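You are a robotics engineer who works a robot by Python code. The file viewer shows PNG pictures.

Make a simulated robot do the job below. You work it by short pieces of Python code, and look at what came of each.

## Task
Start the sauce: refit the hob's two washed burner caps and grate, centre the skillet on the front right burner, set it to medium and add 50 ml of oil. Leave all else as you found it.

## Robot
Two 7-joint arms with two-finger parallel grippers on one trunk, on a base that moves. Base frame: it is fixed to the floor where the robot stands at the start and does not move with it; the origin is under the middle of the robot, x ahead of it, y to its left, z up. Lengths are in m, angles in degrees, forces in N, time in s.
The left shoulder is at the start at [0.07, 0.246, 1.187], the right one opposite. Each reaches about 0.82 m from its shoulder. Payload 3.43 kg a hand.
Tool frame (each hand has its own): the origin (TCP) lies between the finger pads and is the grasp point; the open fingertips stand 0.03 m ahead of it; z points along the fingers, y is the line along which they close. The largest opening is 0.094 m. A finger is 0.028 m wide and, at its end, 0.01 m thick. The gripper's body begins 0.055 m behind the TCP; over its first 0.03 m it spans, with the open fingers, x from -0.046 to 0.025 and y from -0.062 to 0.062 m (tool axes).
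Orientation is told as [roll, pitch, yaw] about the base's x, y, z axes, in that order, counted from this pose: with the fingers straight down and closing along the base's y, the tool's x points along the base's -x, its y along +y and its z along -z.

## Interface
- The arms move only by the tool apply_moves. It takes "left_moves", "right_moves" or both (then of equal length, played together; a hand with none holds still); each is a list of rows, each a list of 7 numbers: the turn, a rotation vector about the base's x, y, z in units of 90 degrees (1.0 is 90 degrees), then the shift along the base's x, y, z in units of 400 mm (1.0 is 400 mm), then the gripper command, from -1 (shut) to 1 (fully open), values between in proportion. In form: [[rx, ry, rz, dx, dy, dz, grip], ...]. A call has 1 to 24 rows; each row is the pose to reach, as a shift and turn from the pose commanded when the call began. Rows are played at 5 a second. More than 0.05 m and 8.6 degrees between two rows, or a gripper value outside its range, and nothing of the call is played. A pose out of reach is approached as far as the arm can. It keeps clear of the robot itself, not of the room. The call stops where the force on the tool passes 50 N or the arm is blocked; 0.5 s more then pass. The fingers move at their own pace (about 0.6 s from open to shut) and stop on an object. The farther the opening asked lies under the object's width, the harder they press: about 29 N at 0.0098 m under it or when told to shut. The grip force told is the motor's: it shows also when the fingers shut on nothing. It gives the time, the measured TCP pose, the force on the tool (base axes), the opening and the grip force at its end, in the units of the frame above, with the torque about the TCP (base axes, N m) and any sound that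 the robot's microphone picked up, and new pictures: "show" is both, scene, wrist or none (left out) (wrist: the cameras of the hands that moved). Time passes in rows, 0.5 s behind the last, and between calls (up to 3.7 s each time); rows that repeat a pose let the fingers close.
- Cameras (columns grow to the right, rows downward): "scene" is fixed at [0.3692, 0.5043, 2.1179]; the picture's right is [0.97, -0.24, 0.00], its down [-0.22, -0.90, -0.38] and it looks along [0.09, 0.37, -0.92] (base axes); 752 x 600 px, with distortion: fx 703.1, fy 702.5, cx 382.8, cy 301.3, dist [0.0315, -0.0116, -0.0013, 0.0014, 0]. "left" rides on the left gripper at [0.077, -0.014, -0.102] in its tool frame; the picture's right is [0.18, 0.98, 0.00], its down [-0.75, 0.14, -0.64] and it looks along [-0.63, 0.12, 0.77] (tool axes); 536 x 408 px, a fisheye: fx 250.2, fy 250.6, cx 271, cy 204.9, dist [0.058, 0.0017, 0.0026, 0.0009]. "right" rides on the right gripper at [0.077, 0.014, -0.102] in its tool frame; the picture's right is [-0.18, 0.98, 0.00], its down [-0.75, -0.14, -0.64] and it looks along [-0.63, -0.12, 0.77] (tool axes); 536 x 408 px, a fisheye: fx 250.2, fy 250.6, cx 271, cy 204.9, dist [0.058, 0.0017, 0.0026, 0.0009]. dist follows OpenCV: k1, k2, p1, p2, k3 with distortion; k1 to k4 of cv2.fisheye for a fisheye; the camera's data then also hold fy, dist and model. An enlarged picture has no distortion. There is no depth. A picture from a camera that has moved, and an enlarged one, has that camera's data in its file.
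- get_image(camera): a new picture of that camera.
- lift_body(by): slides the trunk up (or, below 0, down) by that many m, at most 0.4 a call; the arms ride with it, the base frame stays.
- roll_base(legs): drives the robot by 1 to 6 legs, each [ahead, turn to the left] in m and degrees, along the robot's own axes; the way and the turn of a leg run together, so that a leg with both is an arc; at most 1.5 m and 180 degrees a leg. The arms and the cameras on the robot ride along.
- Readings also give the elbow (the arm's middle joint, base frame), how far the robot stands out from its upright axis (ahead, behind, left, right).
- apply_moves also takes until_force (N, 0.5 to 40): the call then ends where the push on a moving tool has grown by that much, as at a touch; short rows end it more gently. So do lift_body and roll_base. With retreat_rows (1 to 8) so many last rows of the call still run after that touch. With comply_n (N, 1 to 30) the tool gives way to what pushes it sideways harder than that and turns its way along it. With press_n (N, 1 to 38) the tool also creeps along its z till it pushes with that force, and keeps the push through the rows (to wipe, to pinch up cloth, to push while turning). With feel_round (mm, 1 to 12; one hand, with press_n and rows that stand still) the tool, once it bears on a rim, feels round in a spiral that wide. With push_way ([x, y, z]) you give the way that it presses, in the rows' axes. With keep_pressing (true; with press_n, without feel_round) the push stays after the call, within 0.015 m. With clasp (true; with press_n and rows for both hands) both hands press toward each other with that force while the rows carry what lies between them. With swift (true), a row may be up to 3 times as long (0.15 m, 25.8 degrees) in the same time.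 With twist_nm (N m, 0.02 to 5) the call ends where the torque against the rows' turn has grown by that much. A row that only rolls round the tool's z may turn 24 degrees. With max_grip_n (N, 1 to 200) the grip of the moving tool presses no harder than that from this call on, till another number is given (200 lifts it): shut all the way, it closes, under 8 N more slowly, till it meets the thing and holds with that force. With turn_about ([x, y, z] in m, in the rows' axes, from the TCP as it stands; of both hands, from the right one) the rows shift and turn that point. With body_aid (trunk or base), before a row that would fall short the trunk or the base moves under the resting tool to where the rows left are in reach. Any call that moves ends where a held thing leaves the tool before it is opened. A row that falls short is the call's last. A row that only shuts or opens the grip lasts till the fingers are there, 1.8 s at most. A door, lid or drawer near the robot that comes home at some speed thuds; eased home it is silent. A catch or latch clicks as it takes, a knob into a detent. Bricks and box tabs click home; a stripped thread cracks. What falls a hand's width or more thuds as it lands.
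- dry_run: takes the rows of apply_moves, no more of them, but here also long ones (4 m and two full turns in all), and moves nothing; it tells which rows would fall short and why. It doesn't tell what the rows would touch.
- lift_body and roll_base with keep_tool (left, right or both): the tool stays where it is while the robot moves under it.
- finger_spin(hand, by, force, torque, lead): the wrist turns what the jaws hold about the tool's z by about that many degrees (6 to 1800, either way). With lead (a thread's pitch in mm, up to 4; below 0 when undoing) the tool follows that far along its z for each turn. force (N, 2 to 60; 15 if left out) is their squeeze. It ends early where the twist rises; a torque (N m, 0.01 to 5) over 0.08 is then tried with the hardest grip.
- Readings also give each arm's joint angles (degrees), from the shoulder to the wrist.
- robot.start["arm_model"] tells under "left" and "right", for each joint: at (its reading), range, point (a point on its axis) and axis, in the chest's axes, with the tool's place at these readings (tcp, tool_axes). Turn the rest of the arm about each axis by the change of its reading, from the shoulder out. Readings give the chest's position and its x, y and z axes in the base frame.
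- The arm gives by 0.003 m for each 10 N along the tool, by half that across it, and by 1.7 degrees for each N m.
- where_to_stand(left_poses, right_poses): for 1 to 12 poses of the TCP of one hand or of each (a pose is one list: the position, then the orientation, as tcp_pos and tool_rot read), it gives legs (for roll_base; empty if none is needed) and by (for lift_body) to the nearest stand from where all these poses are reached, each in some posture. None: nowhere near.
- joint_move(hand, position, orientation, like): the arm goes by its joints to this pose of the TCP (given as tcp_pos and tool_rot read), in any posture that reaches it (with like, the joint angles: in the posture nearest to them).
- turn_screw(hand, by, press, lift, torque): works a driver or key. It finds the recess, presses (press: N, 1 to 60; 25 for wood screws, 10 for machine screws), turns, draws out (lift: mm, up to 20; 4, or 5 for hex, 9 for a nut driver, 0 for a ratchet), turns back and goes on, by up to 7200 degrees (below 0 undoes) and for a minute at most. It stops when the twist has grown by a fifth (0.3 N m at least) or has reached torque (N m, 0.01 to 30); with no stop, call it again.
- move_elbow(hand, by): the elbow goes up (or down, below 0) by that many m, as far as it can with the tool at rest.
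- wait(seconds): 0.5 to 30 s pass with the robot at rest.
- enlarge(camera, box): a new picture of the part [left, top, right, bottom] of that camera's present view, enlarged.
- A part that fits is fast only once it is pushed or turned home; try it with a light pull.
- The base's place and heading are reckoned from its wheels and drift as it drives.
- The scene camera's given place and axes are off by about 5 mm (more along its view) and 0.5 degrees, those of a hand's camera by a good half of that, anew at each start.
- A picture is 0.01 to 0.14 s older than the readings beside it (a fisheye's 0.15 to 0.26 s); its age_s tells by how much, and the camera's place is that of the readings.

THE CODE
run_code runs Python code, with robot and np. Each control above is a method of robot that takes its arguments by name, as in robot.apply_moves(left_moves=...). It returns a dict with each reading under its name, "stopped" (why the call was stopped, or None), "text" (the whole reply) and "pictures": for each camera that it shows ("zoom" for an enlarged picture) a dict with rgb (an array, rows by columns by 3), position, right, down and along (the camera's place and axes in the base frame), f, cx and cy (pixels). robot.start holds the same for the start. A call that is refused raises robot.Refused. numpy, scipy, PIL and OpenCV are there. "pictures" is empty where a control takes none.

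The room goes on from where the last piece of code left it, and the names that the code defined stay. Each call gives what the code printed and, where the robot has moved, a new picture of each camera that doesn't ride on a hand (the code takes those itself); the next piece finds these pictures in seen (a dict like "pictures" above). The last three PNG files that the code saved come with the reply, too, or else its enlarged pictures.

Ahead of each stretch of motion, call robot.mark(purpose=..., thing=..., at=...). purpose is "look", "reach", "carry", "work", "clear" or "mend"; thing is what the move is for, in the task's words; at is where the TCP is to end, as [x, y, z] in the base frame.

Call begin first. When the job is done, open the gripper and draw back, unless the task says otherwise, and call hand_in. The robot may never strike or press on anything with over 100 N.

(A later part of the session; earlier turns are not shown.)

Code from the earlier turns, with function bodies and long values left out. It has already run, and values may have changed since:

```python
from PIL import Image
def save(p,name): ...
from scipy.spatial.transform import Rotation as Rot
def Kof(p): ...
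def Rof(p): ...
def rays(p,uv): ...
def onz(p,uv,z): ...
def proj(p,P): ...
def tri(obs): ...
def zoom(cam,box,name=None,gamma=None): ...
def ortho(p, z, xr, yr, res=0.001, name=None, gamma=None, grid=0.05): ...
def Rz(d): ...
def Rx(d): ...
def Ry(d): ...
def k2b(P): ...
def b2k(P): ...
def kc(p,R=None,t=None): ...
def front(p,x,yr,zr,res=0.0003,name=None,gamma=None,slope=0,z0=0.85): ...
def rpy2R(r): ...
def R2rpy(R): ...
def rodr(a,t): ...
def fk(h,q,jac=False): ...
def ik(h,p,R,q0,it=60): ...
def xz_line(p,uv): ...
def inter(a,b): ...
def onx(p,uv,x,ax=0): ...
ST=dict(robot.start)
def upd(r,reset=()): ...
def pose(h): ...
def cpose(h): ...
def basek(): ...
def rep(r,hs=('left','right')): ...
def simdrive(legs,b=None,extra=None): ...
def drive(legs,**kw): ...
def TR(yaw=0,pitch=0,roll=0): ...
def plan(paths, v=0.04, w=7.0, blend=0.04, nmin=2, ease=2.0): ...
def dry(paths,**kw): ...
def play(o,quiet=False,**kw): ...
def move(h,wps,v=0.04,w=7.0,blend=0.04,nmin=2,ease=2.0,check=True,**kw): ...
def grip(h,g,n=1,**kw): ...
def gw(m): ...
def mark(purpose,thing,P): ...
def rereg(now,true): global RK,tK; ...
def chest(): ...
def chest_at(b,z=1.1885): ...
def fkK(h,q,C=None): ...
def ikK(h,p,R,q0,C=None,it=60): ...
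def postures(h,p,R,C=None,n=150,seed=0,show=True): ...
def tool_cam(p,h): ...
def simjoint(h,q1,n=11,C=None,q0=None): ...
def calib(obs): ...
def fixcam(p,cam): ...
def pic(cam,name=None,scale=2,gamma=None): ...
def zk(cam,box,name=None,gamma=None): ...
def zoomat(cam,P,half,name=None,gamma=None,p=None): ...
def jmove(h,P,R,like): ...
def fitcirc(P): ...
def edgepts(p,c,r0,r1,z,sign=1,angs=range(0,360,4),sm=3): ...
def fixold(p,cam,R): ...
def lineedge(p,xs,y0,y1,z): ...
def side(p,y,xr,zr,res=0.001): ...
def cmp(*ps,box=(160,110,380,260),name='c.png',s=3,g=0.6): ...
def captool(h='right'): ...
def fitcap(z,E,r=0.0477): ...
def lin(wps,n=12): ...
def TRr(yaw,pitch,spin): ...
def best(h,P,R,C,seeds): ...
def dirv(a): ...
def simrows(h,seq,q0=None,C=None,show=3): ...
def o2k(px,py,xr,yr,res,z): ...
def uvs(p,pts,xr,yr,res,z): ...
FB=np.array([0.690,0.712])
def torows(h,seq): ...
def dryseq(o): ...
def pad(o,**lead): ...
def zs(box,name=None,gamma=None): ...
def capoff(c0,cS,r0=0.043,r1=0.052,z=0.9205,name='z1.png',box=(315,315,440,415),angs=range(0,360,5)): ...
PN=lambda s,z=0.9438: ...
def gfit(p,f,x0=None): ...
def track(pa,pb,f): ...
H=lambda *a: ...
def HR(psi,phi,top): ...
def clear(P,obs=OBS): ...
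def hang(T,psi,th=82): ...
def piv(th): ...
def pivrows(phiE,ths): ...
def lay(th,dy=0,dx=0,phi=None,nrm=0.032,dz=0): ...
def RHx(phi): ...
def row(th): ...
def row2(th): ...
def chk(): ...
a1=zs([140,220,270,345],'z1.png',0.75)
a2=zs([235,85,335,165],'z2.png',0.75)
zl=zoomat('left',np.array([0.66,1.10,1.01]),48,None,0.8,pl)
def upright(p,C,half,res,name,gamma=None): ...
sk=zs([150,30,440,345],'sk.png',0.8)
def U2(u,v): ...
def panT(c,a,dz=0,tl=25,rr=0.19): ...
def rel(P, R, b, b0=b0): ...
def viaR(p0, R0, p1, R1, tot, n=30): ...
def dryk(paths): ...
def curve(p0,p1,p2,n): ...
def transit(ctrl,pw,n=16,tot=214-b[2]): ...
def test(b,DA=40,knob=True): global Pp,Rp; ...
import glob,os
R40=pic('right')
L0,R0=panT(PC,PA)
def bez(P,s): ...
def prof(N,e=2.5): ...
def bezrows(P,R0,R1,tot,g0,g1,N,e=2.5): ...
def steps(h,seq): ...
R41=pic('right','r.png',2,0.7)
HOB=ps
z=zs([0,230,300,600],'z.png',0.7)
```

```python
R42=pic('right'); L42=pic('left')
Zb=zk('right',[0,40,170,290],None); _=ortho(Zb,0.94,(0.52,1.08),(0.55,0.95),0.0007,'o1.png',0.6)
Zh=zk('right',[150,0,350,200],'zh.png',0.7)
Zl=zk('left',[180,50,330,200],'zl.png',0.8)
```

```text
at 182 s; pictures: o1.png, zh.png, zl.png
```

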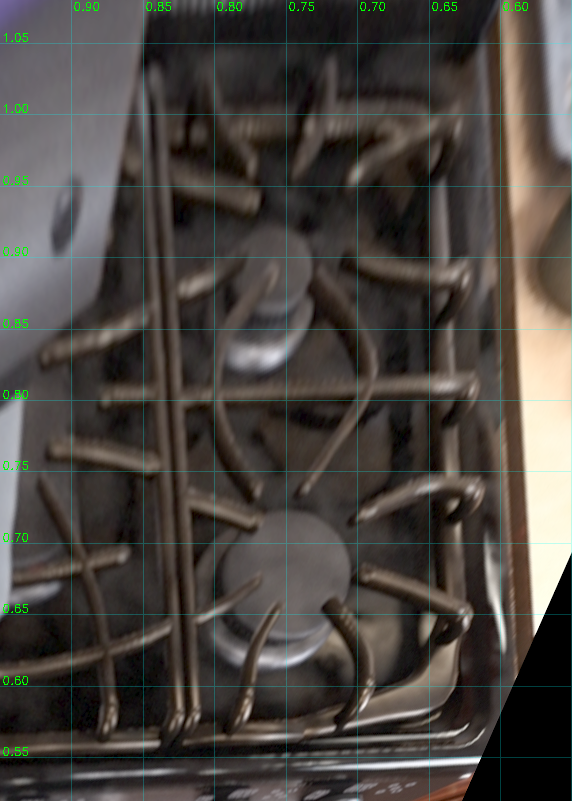

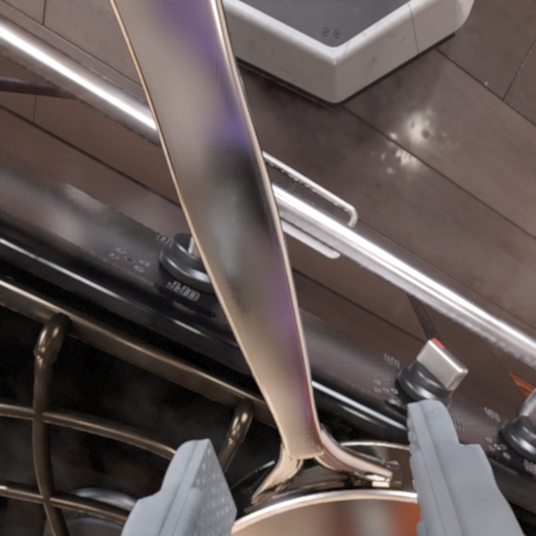

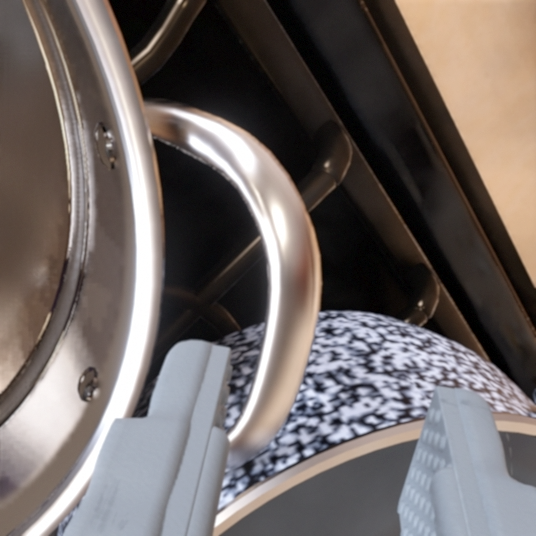

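```python
from scipy.optimize import least_squares
def sh(p,d): q=dict(p); q['position']=np.array(p['position'])+d; return q
Zb=zk('right',[0,40,170,290],'zb.png',0.6)
Image.fromarray((255*(np.asarray(HOB['rgb'])/255.)**0.6).astype(np.uint8)).resize((1504,1198)).save('hob.png')
print(np.asarray(Zb['rgb']).shape)
Image.fromarray((255*(np.asarray(Zb['rgb'])/255.)**0.6).astype(np.uint8)).resize((Zb['rgb'].shape[1]*2,Zb['rgb'].shape[0]*2),Image.BICUBIC).save('zb.png')
```

```text
(536, 536, 3)
at 182 s; pictures: hob.png, zb.png
```

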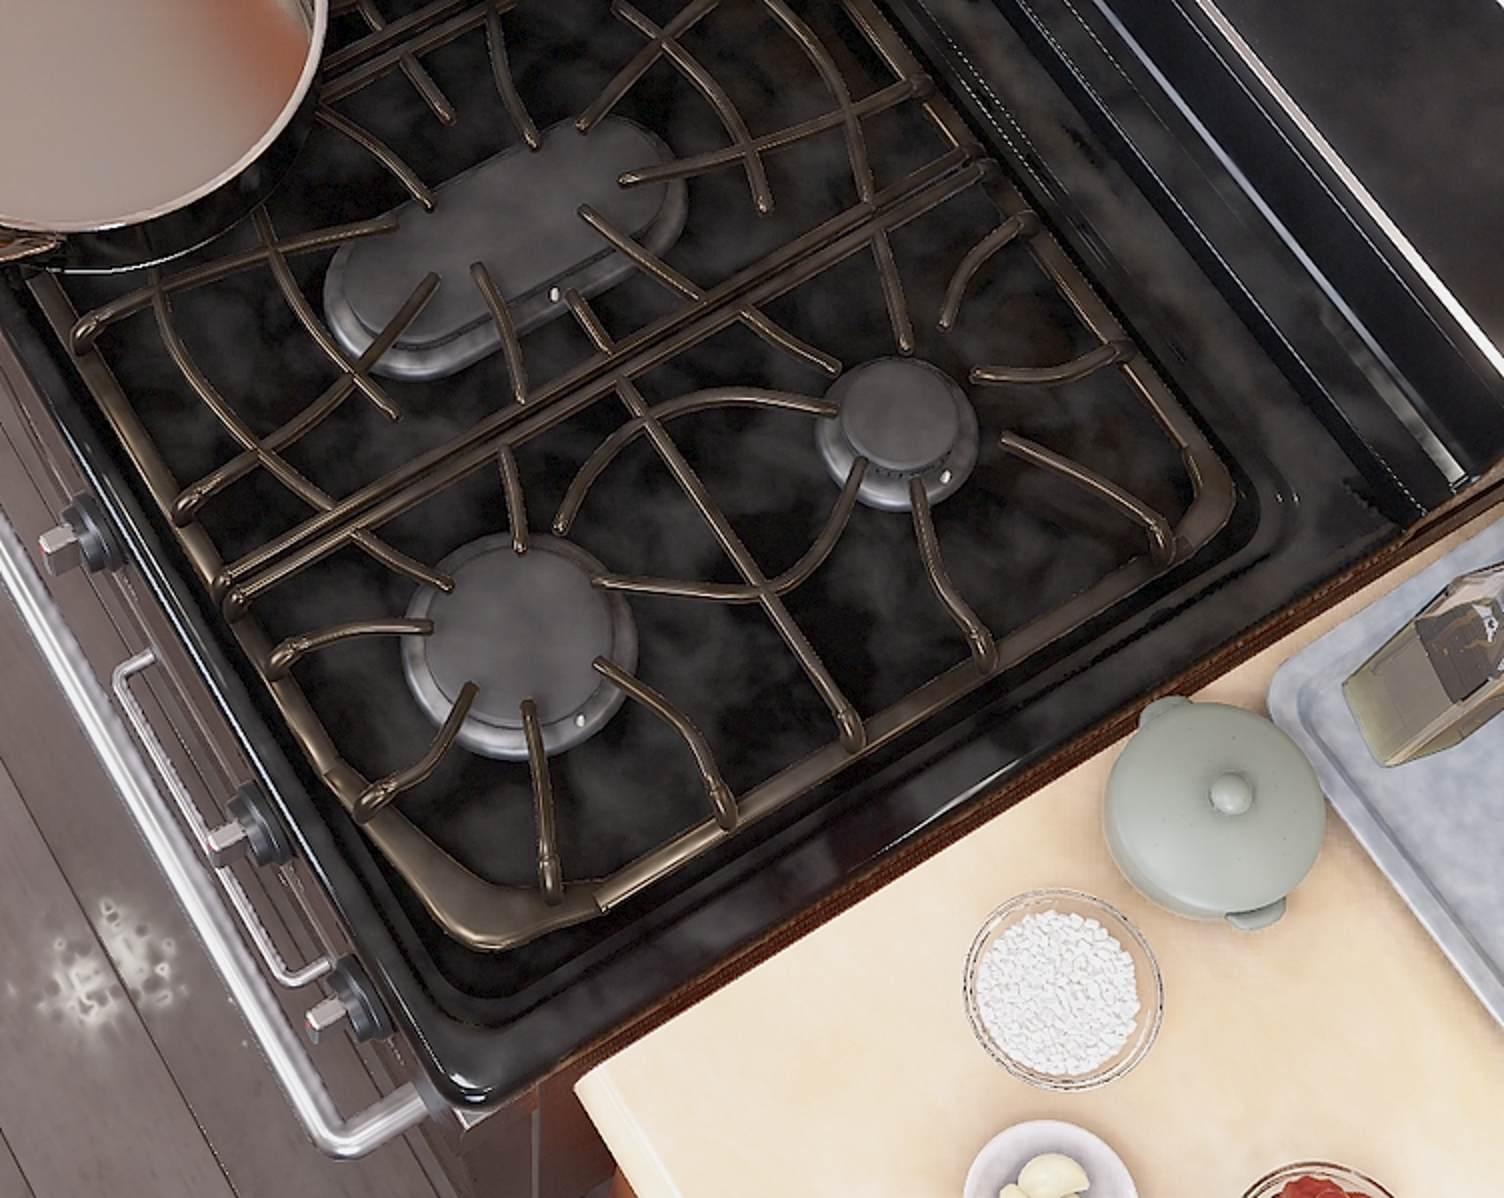

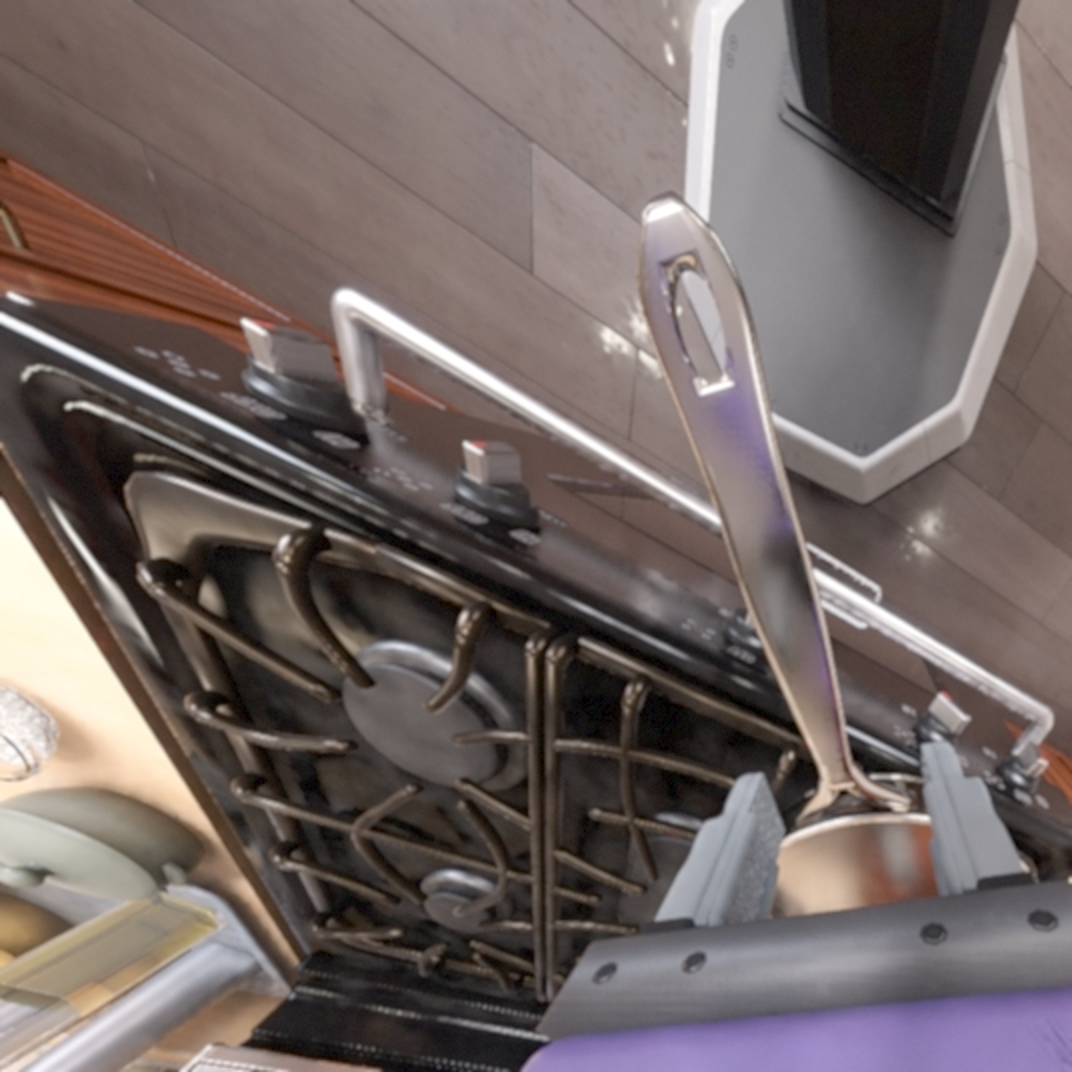

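```python
OB={'p1':[('s',HOB,H(645,415)),('o',R40,H(560,203)),('n',Zb,H(500,873))],
'p2':[('s',HOB,H(763,590)),('o',R40,H(565,430)),('n',Zb,H(357,829))],
'p3':[('s',HOB,H(257,452)),('o',R40,H(182,78)),('n',Zb,H(627,755))],
'p4':[('s',HOB,H(357,378)),('n',Zb,H(632,821))],
'p5':[('s',HOB,H(472,690)),('n',Zb,H(366,682)),('o',R40,H(283,378))],
'p6':[('s',HOB,H(428,627)),('n',Zb,H(432,704)),('o',R40,H(263,306))],
'p7':[('s',HOB,H(447,583)),('n',Zb,H(460,738)),('o',R40,H(291,274))],
'p8':[('s',HOB,H(520,545)),('n',Zb,H(466,786)),('o',R40,H(367,274))],
'p9':[('s',HOB,H(850,115)),('o',R40,H(968,30))],
'kFR':[('s',HOB,H(308,1018)),('n',Zb,H(262,326)),('o',R41,H(334,283))],
'kRR':[('s',HOB,H(207,842)),('n',Zb,H(480,443)),('o',R41,H(445,245))],
'kC':[('s',HOB,H(43,545)),('o',R41,H(683,187))],
'root':[('s',a1,(419,157)),('o',zl,U2(425,325)),('o',R41,H(917,262)),('n',Zh,(303,456))],
'hole':[('s',a1,(187,514)),('o',R41,H(727,10)),('n',Zb,H(697,320))],
'rv1':[('s',a2,(176,374)),('o',R41,H(1062,452)),('n',Zl,(106,145))],
'rv2':[('s',a2,(431,456)),('o',R41,H(997,507)),('n',Zl,(90,385))]}
RY={k:[(t,np.array(p['position']),rays(p,np.array(uv,float))[0]) for t,p,uv in v] for k,v in OB.items()}
def solve(x,ret=False):
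    Rn=Rz(x[0]); c=np.array([0.6,0.9,0]); Rs=Rot.from_rotvec(np.radians(x[3:6])).as_matrix(); res=[]; out={}
    for k,v in RY.items():
        A=np.zeros((3,3));bb=np.zeros(3);L=[]
        for t,o_,d in v:
            if t=='n': o_=Rn@(o_-c)+c+[x[1],x[2],0]; d=Rn@d
            if t=='s': o_=o_+x[6:9]; d=Rs@d
            M=np.eye(3)-np.outer(d,d);A+=M;bb+=M@o_;L.append((M,o_))
        X=np.linalg.solve(A,bb); e=[M@(X-o_) for M,o_ in L]; res+=list(np.ravel(e)/0.001); out[k]=(X,[round(float(np.linalg.norm(i)),4) for i in e])
    return out if ret else np.r_[res,x[3:6]/0.5,x[6:9]/[0.01,0.01,0.012]]
s=least_squares(solve,np.zeros(9),loss='soft_l1',x_scale=[1,.01,.01,1,1,1,.01,.01,.01]); print(s.x); LM=solve(s.x,True)
for k,v in LM.items(): print(k,v)
```

```text
[-2.1329  0.0023 -0.0179 -0.1816 -0.2415  0.3166 -0.0005  0.0195 -0.0118]
p1 (array([0.804 , 0.7738, 0.9414]), [0.0005, 0.0011, 0.0012])
p2 (array([0.8049, 0.6658, 0.9382]), [0.0005, 0.0005, 0.0005])
p3 (array([0.6259, 0.8585, 0.9403]), [0.0008, 0.0016, 0.0015])
p4 (array([0.6896, 0.8702, 0.9372]), [0.0008, 0.0008])
p5 (array([0.6549, 0.6964, 0.9367]), [0.0004, 0.0012, 0.0012])
p6 (array([0.6522, 0.7352, 0.9369]), [0.0009, 0.0007, 0.0007])
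p7 (array([0.6722, 0.75  , 0.9364]), [0.0005, 0.0009, 0.0007])
p8 (array([0.7146, 0.7486, 0.9373]), [0.0008, 0.0017, 0.0012])
p9 (array([0.9926, 0.8677, 0.9361]), [0.0004, 0.0004])
kFR (array([0.511 , 0.6155, 0.852 ]), [0.0008, 0.0004, 0.0011])
kRR (array([0.5088, 0.7195, 0.8514]), [0.0005, 0.0011, 0.0006])
kC (array([0.5097, 0.9087, 0.846 ]), [0.001, 0.001])
root (array([0.5389, 0.9954, 1.0125]), [0.0031, 0.0029, 0.0025, 0.0022])
hole (array([0.4166, 0.8949, 1.0523]), [0.0003, 0.002, 0.0019])
rv1 (array([0.7241, 1.1889, 0.9909]), [0.0001, 0.0007, 0.0007])
rv2 (array([0.7691, 1.1334, 0.9898]), [0.0019, 0.0016, 0.0011])
at 182 s; pictures: none, as the robot has not moved
```

```python
XS=s.x.copy()
now=np.array([[0.5,0.6,0],[0.9,1.2,0.]]); c_=np.array([0.6,0.9,0]); true=(now-c_)@Rz(XS[0]).T+c_+[XS[1],XS[2],0]
rereg(now,true); print(basek(),pose('left')[0],pose('right')[0])
def scal(p):
    q=dict(p); Rs=Rot.from_rotvec(np.radians(XS[3:6])).as_matrix(); q['position']=np.array(p['position'])+XS[6:9]
    for k in('right','down','along'): q[k]=Rs@np.array(p[k])
    return q
def zsk(box,name=None,gamma=None): return scal(zs(box,name,gamma))
R42=pic('right'); L42=pic('left')
Zl=zk('left',[180,50,330,200]); Zl2=zk('left',[60,0,380,260]); Zh=zk('right',[150,0,350,200])
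skK=scal(sk)
_=ortho(skK,1.015,(0.50,0.86),(0.94,1.28),0.0005,'o1.png',0.8,grid=0.02)
_=ortho(Zl2,1.015,(0.50,0.86),(0.94,1.28),0.0005,'o2.png',0.8,grid=0.02)
Image.fromarray(np.hstack([np.array(Image.open('o1.png')),np.array(Image.open('o2.png'))])).save('oa.png')
_=ortho(scal(a2),1.033,(0.70,0.86),(1.10,1.26),0.00025,'o1.png',0.8,grid=0.02)
_=ortho(Zl,1.033,(0.70,0.86),(1.10,1.26),0.00025,'o2.png',0.8,grid=0.02)
Image.fromarray(np.hstack([np.array(Image.open('o1.png')),np.array(Image.open('o2.png'))])).save('ob.png')
_=ortho(scal(a1),1.035,(0.40,0.58),(0.87,1.05),0.0003,'o1.png',0.8,grid=0.02)
_=ortho(Zh,1.035,(0.40,0.58),(0.87,1.05),0.0003,'o2.png',0.8,grid=0.02)
Image.fromarray(np.hstack([np.array(Image.open('o1.png')),np.array(Image.open('o2.png'))])).save('oc.png')
os.remove('o1.png'); os.remove('o2.png')
```

```text
rot 2.132903389181201 res [[-0.0, -0.0], [-0.0, -0.0]]
[0.168  0.8201 7.9494] [0.7349 1.1794 1.1345] [0.5026 0.9847 1.1147]
at 182 s; pictures: oa.png, ob.png, oc.png
```

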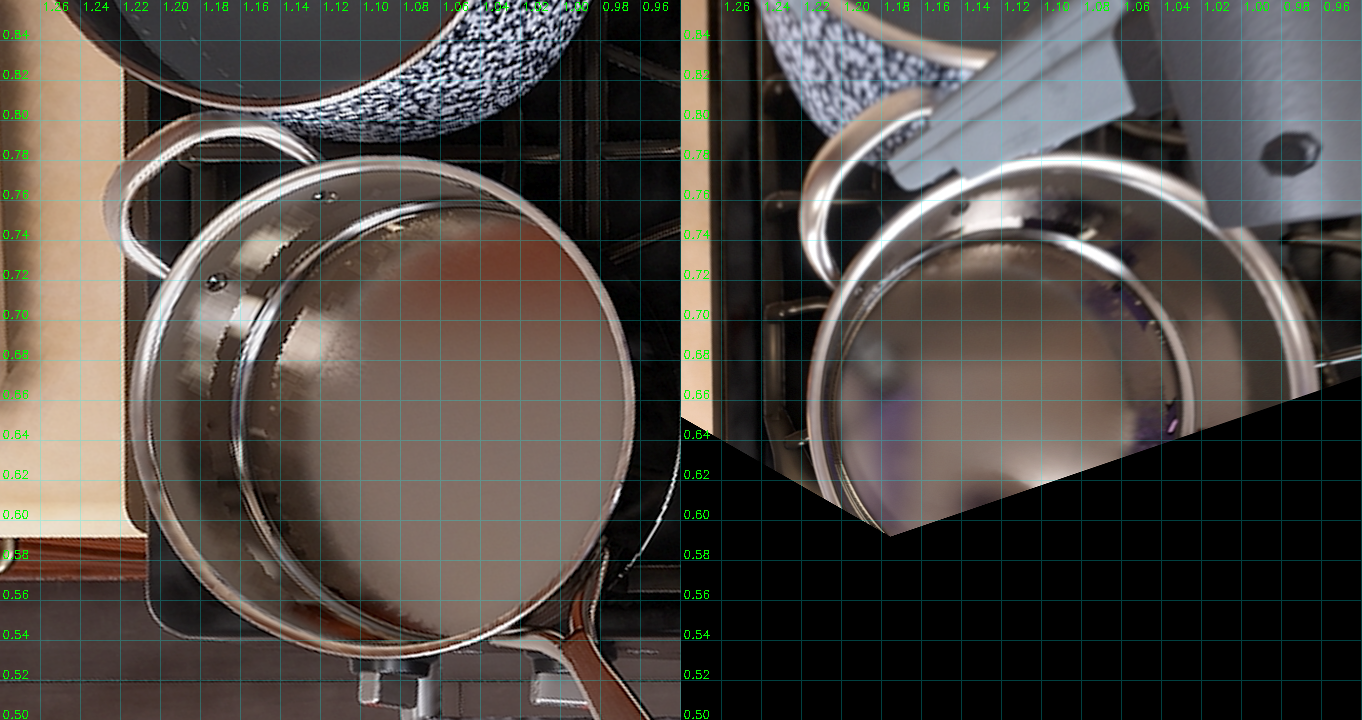

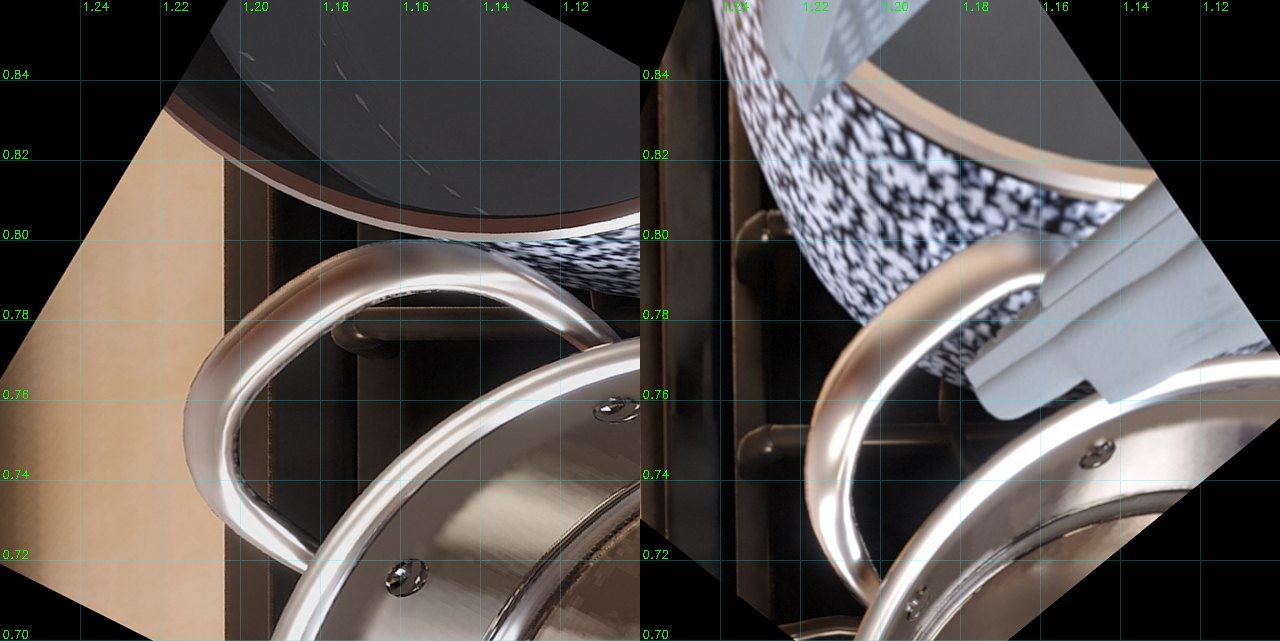

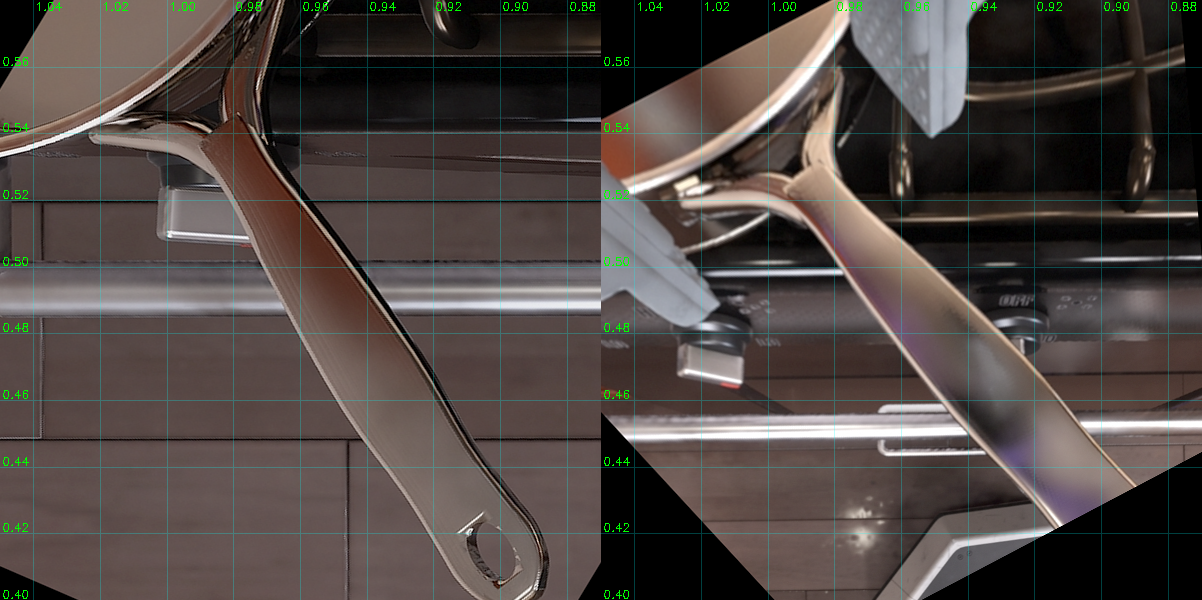

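```python
PC=np.array([0.657,1.089,0]); PA=38.8
def panT(c,a,dz=0):
    u=np.array([np.cos(np.radians(a)),np.sin(np.radians(a)),0]); v=np.array([-u[1],u[0],0]); c=np.array([c[0],c[1],dz])
    RR=TR(a,12); PR=c-0.21*u+[0,0,1.031]-RR[:,2]*0.014
    RL=Rz(a+3)@Ry(-25)@TR(-90); PL=c+0.159*u+0.005*v+[0,0,1.028]-RL[:,2]*0.013
    return (PL,RL),(PR,RR)
L0,R0=panT(PC,PA); print(R0[1][:,2])
paths={'left':[(L0[0]-L0[1][:,2]*0.05,L0[1],gw(0.029)),(L0[0],L0[1],gw(0.029))],'right':[(R0[0]-R0[1][:,2]*0.04,R0[1],gw(0.048)),(R0[0],R0[1],gw(0.048))]}
o=plan(paths,v=0.016,blend=0.02)
ext={h:list(o[h])+[(*panT(PC[:2]*(1-t)+np.array(FB[:2])*t+[-0.02*(0<t<0.5),0],PA+38*t,0.025*(t<1))[i],0) for t in np.linspace(0.1,1,8)] for i,h in enumerate(('left','right'))}
if dryseq(ext):
    mark('reach','skillet',R0[0]); r=play(o)
    L43=pic('left','l.png',2,0.8); R43=pic('right','r.png',2,0.8)
```

```text
[-0.162  -0.1303 -0.9781]
dry 17 rows: every row is in reach
t 184.5 stopped: None | base K [0.168  0.8201 7.9494] chest z 1.1882
  * left joints allow a turn about the tool's z of [180.0, -160.0]
  * right joints allow a turn about the tool's z of [0.0, -310.0]
  * stops so far 1
  left K [0.7726 1.189  1.0395] rpy [ 25.   0. -48.] F [0.73 0.04 0.6 ] M [-0.043 -0.011 -0.01 ] gap 0.0297 gf 0.1
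     q [136.1, 4.8, 5.5, 81.0, -22.6, -45.0, -20.9] elbow [0.4213 1.1211 1.3747]
  right K [0.4967 0.9585 1.0451] rpy [ 0.2 11.9 38.7] F [ 0.77 -0.69 -0.6 ] M [ 0.022  0.005 -0.03 ] gap 0.0469 gf 0.1
     q [140.2, -13.6, 54.9, 91.7, 0.6, -79.1, 57.0] elbow [0.4447 0.6968 1.3895]
at 184 s; pictures: scene, l.png, r.png
```

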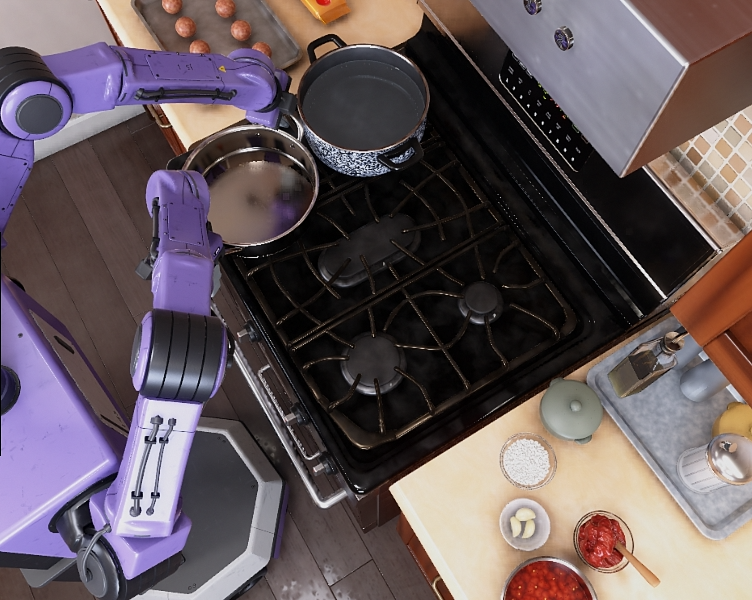

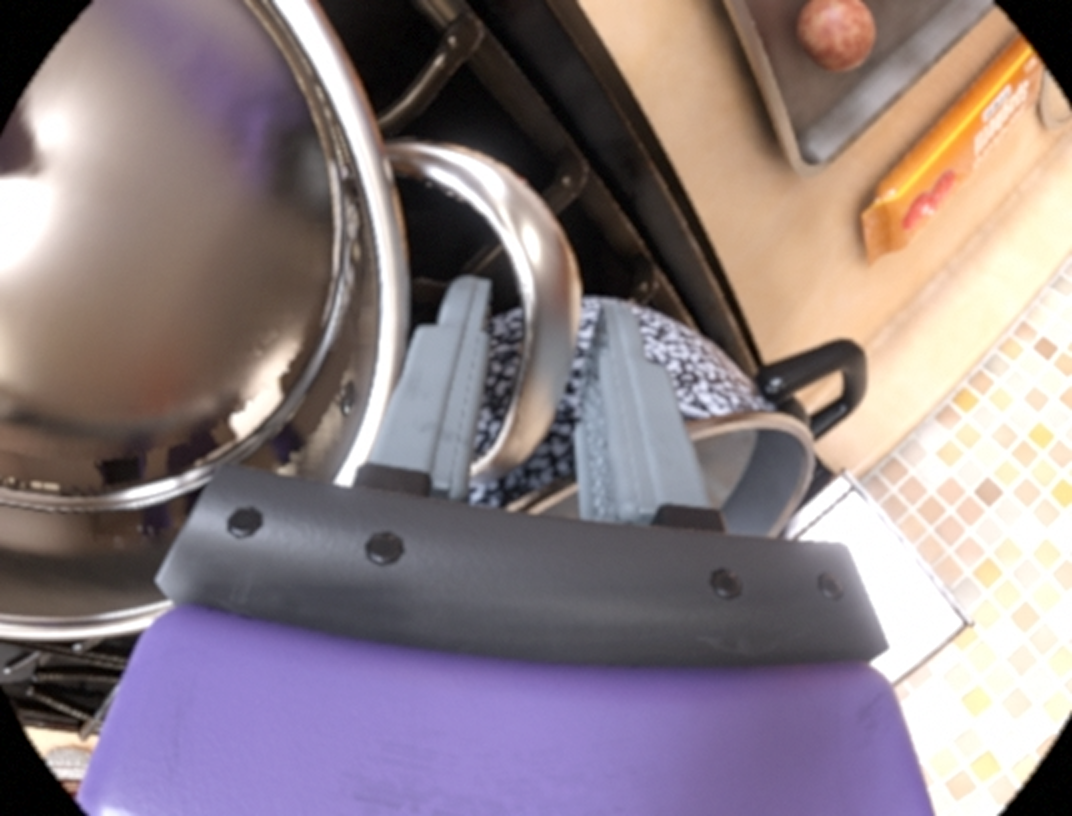

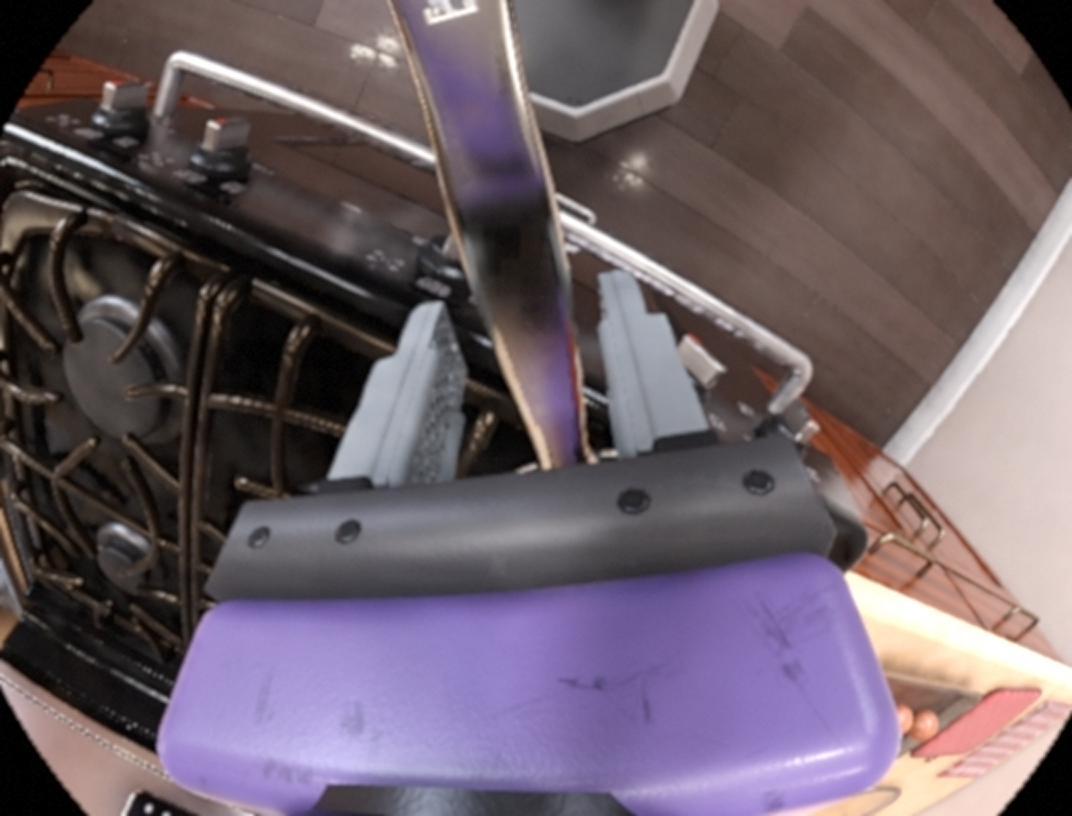

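```python
Zl3=zk('left',[180,60,340,240],'zl3.png',0.8); Zh3=zk('right',[160,20,360,240])
def side(a,b_,name):
    Image.fromarray(np.hstack([np.array(Image.open(a)),np.array(Image.open(b_))])).save(name); os.remove(a); os.remove(b_)
_=ortho(Zl,1.029,(0.70,0.84),(1.12,1.26),0.00025,'o1.png',0.8,grid=0.02); _=ortho(Zl3,1.029,(0.70,0.84),(1.12,1.26),0.00025,'o2.png',0.8,grid=0.02); side('o1.png','o2.png','ob.png')
_=ortho(Zh,1.034,(0.42,0.56),(0.89,1.03),0.00025,'o1.png',0.8,grid=0.02); _=ortho(Zh3,1.034,(0.42,0.56),(0.89,1.03),0.00025,'o2.png',0.8,grid=0.02); side('o1.png','o2.png','oc.png')
```

```text
at 184 s; pictures: zl3.png, ob.png, oc.png
```

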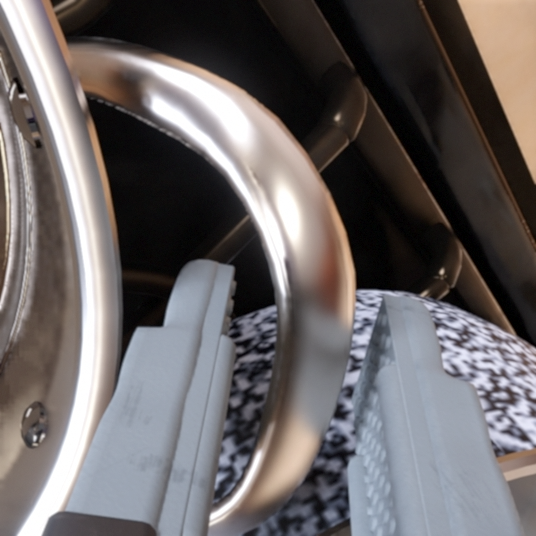

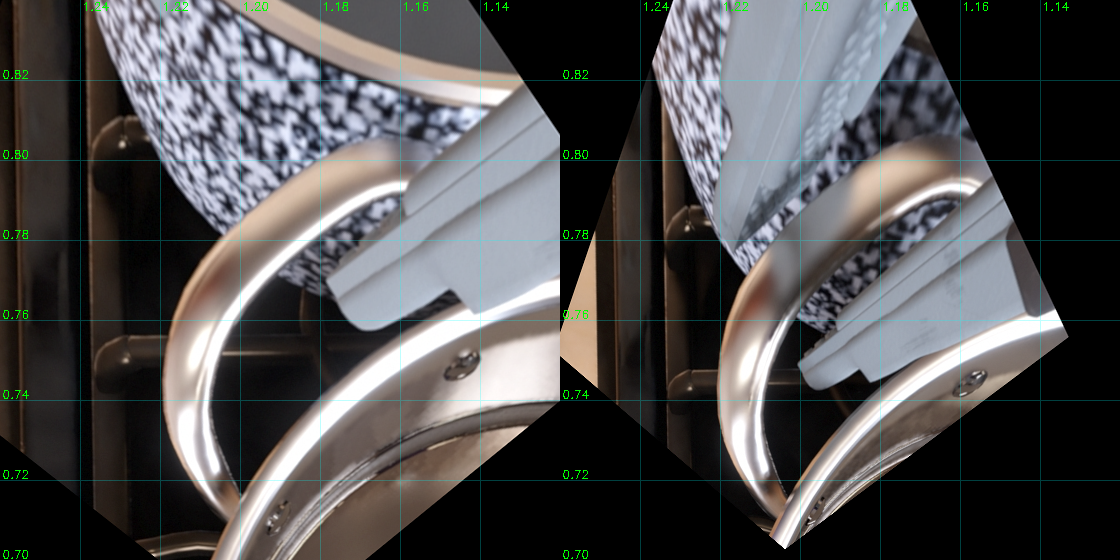

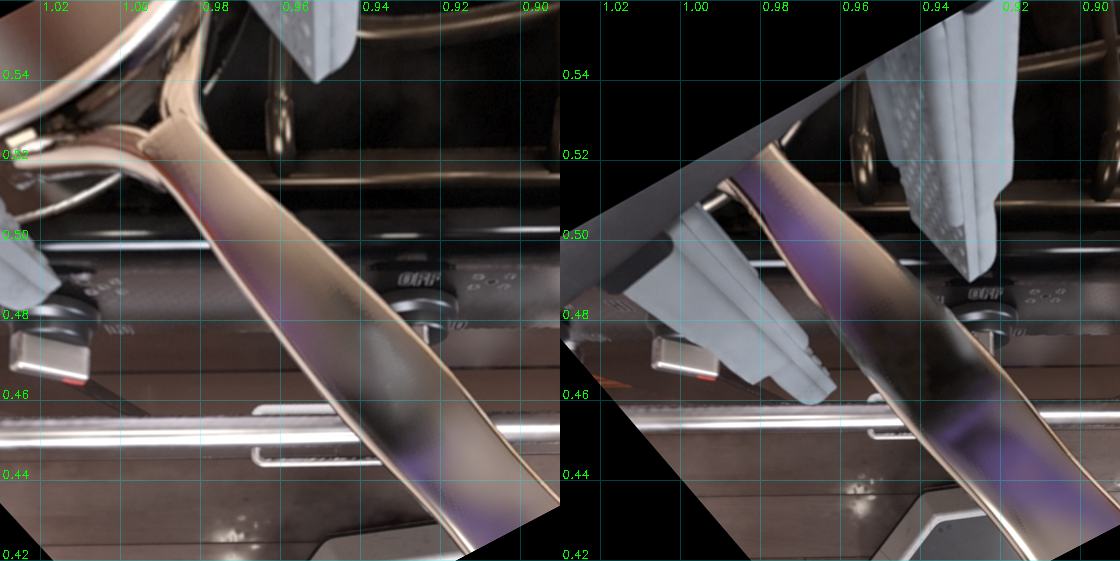

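```python
def panT(c,a,dz=0):
    u=np.array([np.cos(np.radians(a)),np.sin(np.radians(a)),0]); v=np.array([-u[1],u[0],0]); c=np.array([c[0],c[1],dz])
    RR=TR(a,12); PR=c-0.21*u+[0,0,1.031]-RR[:,2]*0.013
    RL=Rz(a+3)@Ry(-25)@TR(-90); PL=c+0.160*u+0.005*v+[0,0,1.028]-RL[:,2]*0.012
    return (PL,RL),(PR,RR)
def both(lst,g=-1):
    return {h:[(*panT(*x)[i],g) for x in lst] for i,h in enumerate(('left','right'))}
r=play(both([(PC,PA,0)]*2),max_grip_n=200)
if ST['left_finger_gap']>0.005 and ST['right_finger_gap']>0.015:
    mark('carry','skillet',panT(FB,PA+38)[1][0])
    r=play(both([(PC+[-0.0005,0,0],PA,0.003),(PC+[-0.003,-0.001,0],PA+0.3,0.008),(PC+[-0.007,-0.003,0],PA+1.2,0.014),(PC+[-0.011,-0.007,0],PA+2.5,0.020),(PC+[-0.013,-0.012,0],PA+3.5,0.024)]))
    L44=pic('left','l.png',2,0.8); R44=pic('right','r.png',2,0.8)
```

```text
t 185.5 stopped: None | base K [0.1679 0.8201 7.9494] chest z 1.1885
  * left joints allow a turn about the tool's z of [180.0, -160.0]
  * right joints allow a turn about the tool's z of [0.0, -310.0]
  * stops so far 1
  left K [0.7744 1.1904 1.0384] rpy [ 25.    0.4 -48.8] F [-5.2  -0.76  0.4 ] M [ 0.166  0.054 -0.4  ] gap 0.0187 gf 28.7
     q [136.0, 4.9, 5.5, 80.9, -22.9, -45.1, -21.5] elbow [0.4224 1.1211 1.3776]
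  right K [0.4964 0.9582 1.0446] rpy [ 0.2 11.8 38.7] F [2.65 2.17 2.5 ] M [ 0.018  0.078 -0.02 ] gap 0.0263 gf 28.8
     q [140.1, -13.5, 54.8, 91.8, 0.5, -78.9, 56.9] elbow [0.4465 0.7001 1.387 ]
t 187.1 stopped: None | base K [0.168  0.8201 7.9494] chest z 1.1883
  * left joints allow a turn about the tool's z of [180.0, -120.0]
  * right joints allow a turn about the tool's z of [40.0, -310.0]
  * stops so far 1
  left K [0.7559 1.1856 1.0593] rpy [ 25.1   0.3 -45.3] F [-1.16  0.78 -6.4 ] M [ 0.184  0.04  -0.43 ] gap 0.0187 gf 28.8
     q [141.2, 3.3, 4.6, 85.6, -21.1, -46.6, -17.7] elbow [0.4041 1.1099 1.3981]
  right K [0.4937 0.9389 1.0663] rpy [-0.2 11.8 41.9] F [ 1.47 -0.75 -5.8 ] M [-0.031 -0.136 -0.14 ] gap 0.0263 gf 28.8
     q [142.9, -8.9, 56.9, 96.3, -0.4, -81.2, 56.1] elbow [0.4427 0.6751 1.4052]
at 187 s; pictures: scene, l.png, r.png
```

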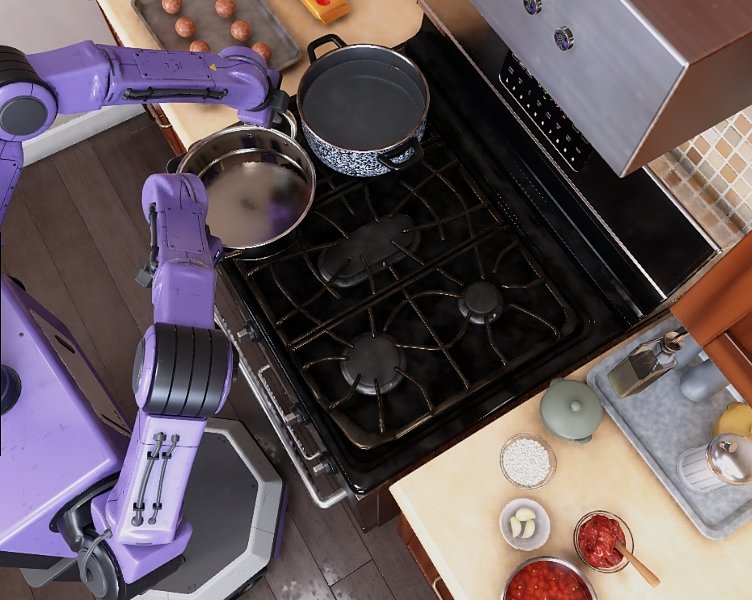

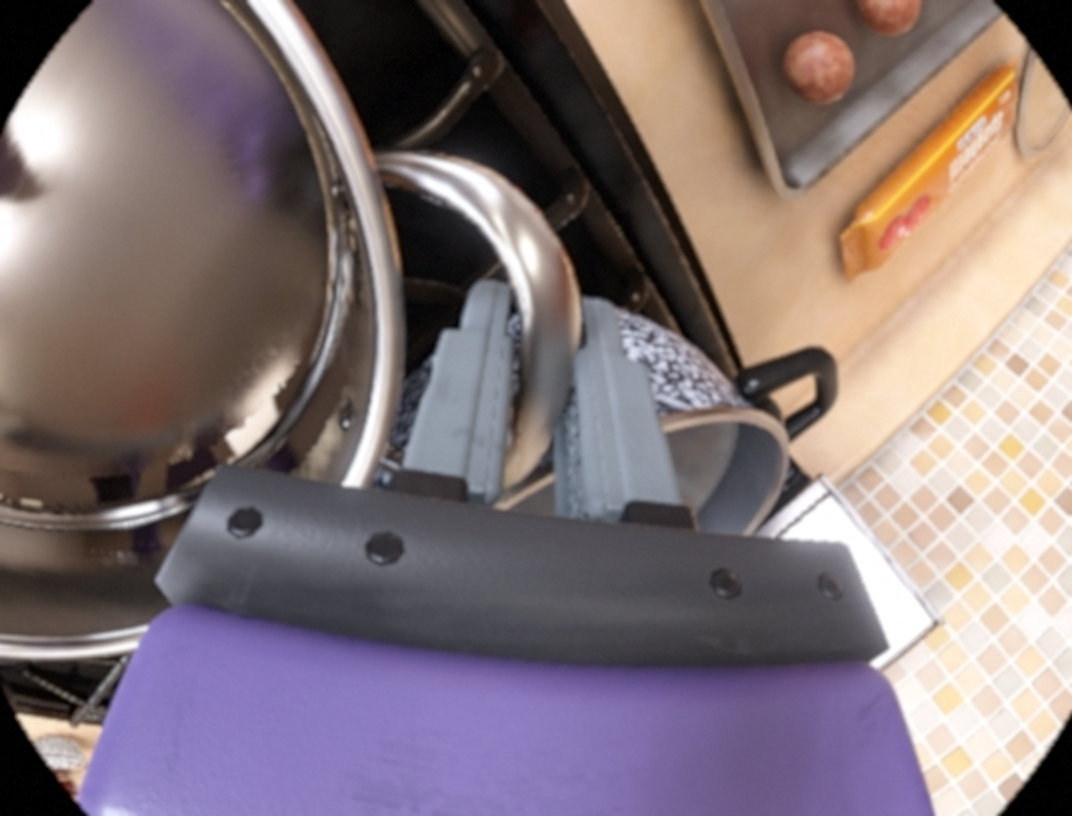

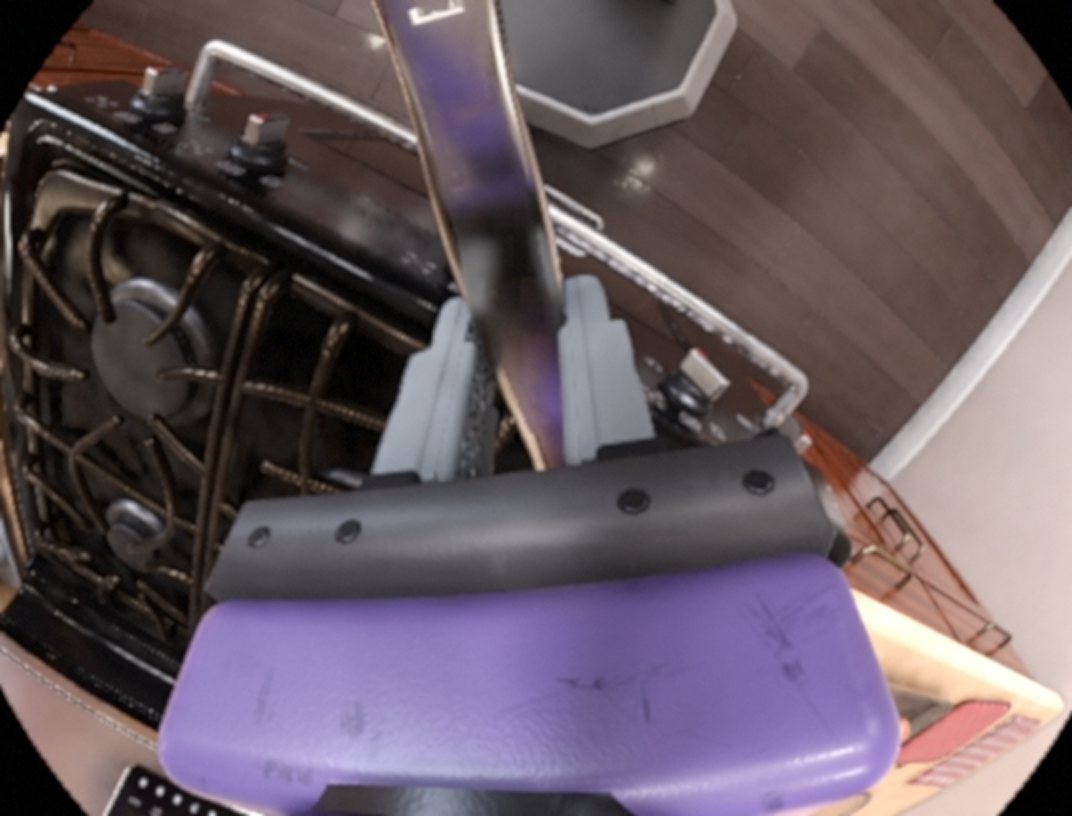

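```python
print(FB)
c0=PC+[-0.013,-0.012,0]; c1=np.array([FB[0],FB[1],0]); lst=[]
for s_ in prof(20,4):
    c=bez([c0,c0+[-0.005,-0.12,0],c1+[-0.01,0.10,0],c1],s_)
    lst.append((c,PA+3.5+34.5*s_,float(np.interp(s_,[0,0.1,0.75,1],[0.024,0.030,0.030,0.013]))))
o=both(lst)
if dryseq(o):
    r=play(o)
    L45=pic('left','l.png',2,0.8); R45=pic('right','r.png',2,0.8)
    zp=zsk([270,250,490,450],'zp.png',0.7)
```

```text
[0.69  0.712]
dry 20 rows: every row is in reach
t 191.6 stopped: None | base K [0.168  0.8201 7.9494] chest z 1.1885
  * left joints allow a turn about the tool's z of [280.0, -10.0]
  * right joints allow a turn about the tool's z of [250.0, -180.0]
  * stops so far 1
  left K [0.7212 0.8624 1.0511] rpy [ 25.2  -0.1 -10.1] F [-1.21 -6.19 -7.3 ] M [ 0.153 -0.004  0.06 ] gap 0.0182 gf 28.5
     q [122.0, -19.2, 43.0, 56.1, -18.2, -102.0, 68.2] elbow [0.4532 0.9857 1.3115]
  right K [0.6451 0.5093 1.0551] rpy [ 0.1 11.5 76.8] F [ 0.95  5.53 -5.2 ] M [0.193 0.038 0.02 ] gap 0.0262 gf 29.0
     q [155.6, 60.3, 22.8, 115.1, -41.9, -101.9, -2.0] elbow [0.3908 0.3473 1.3162]
at 192 s; pictures: scene, l.png, r.png, zp.png
```

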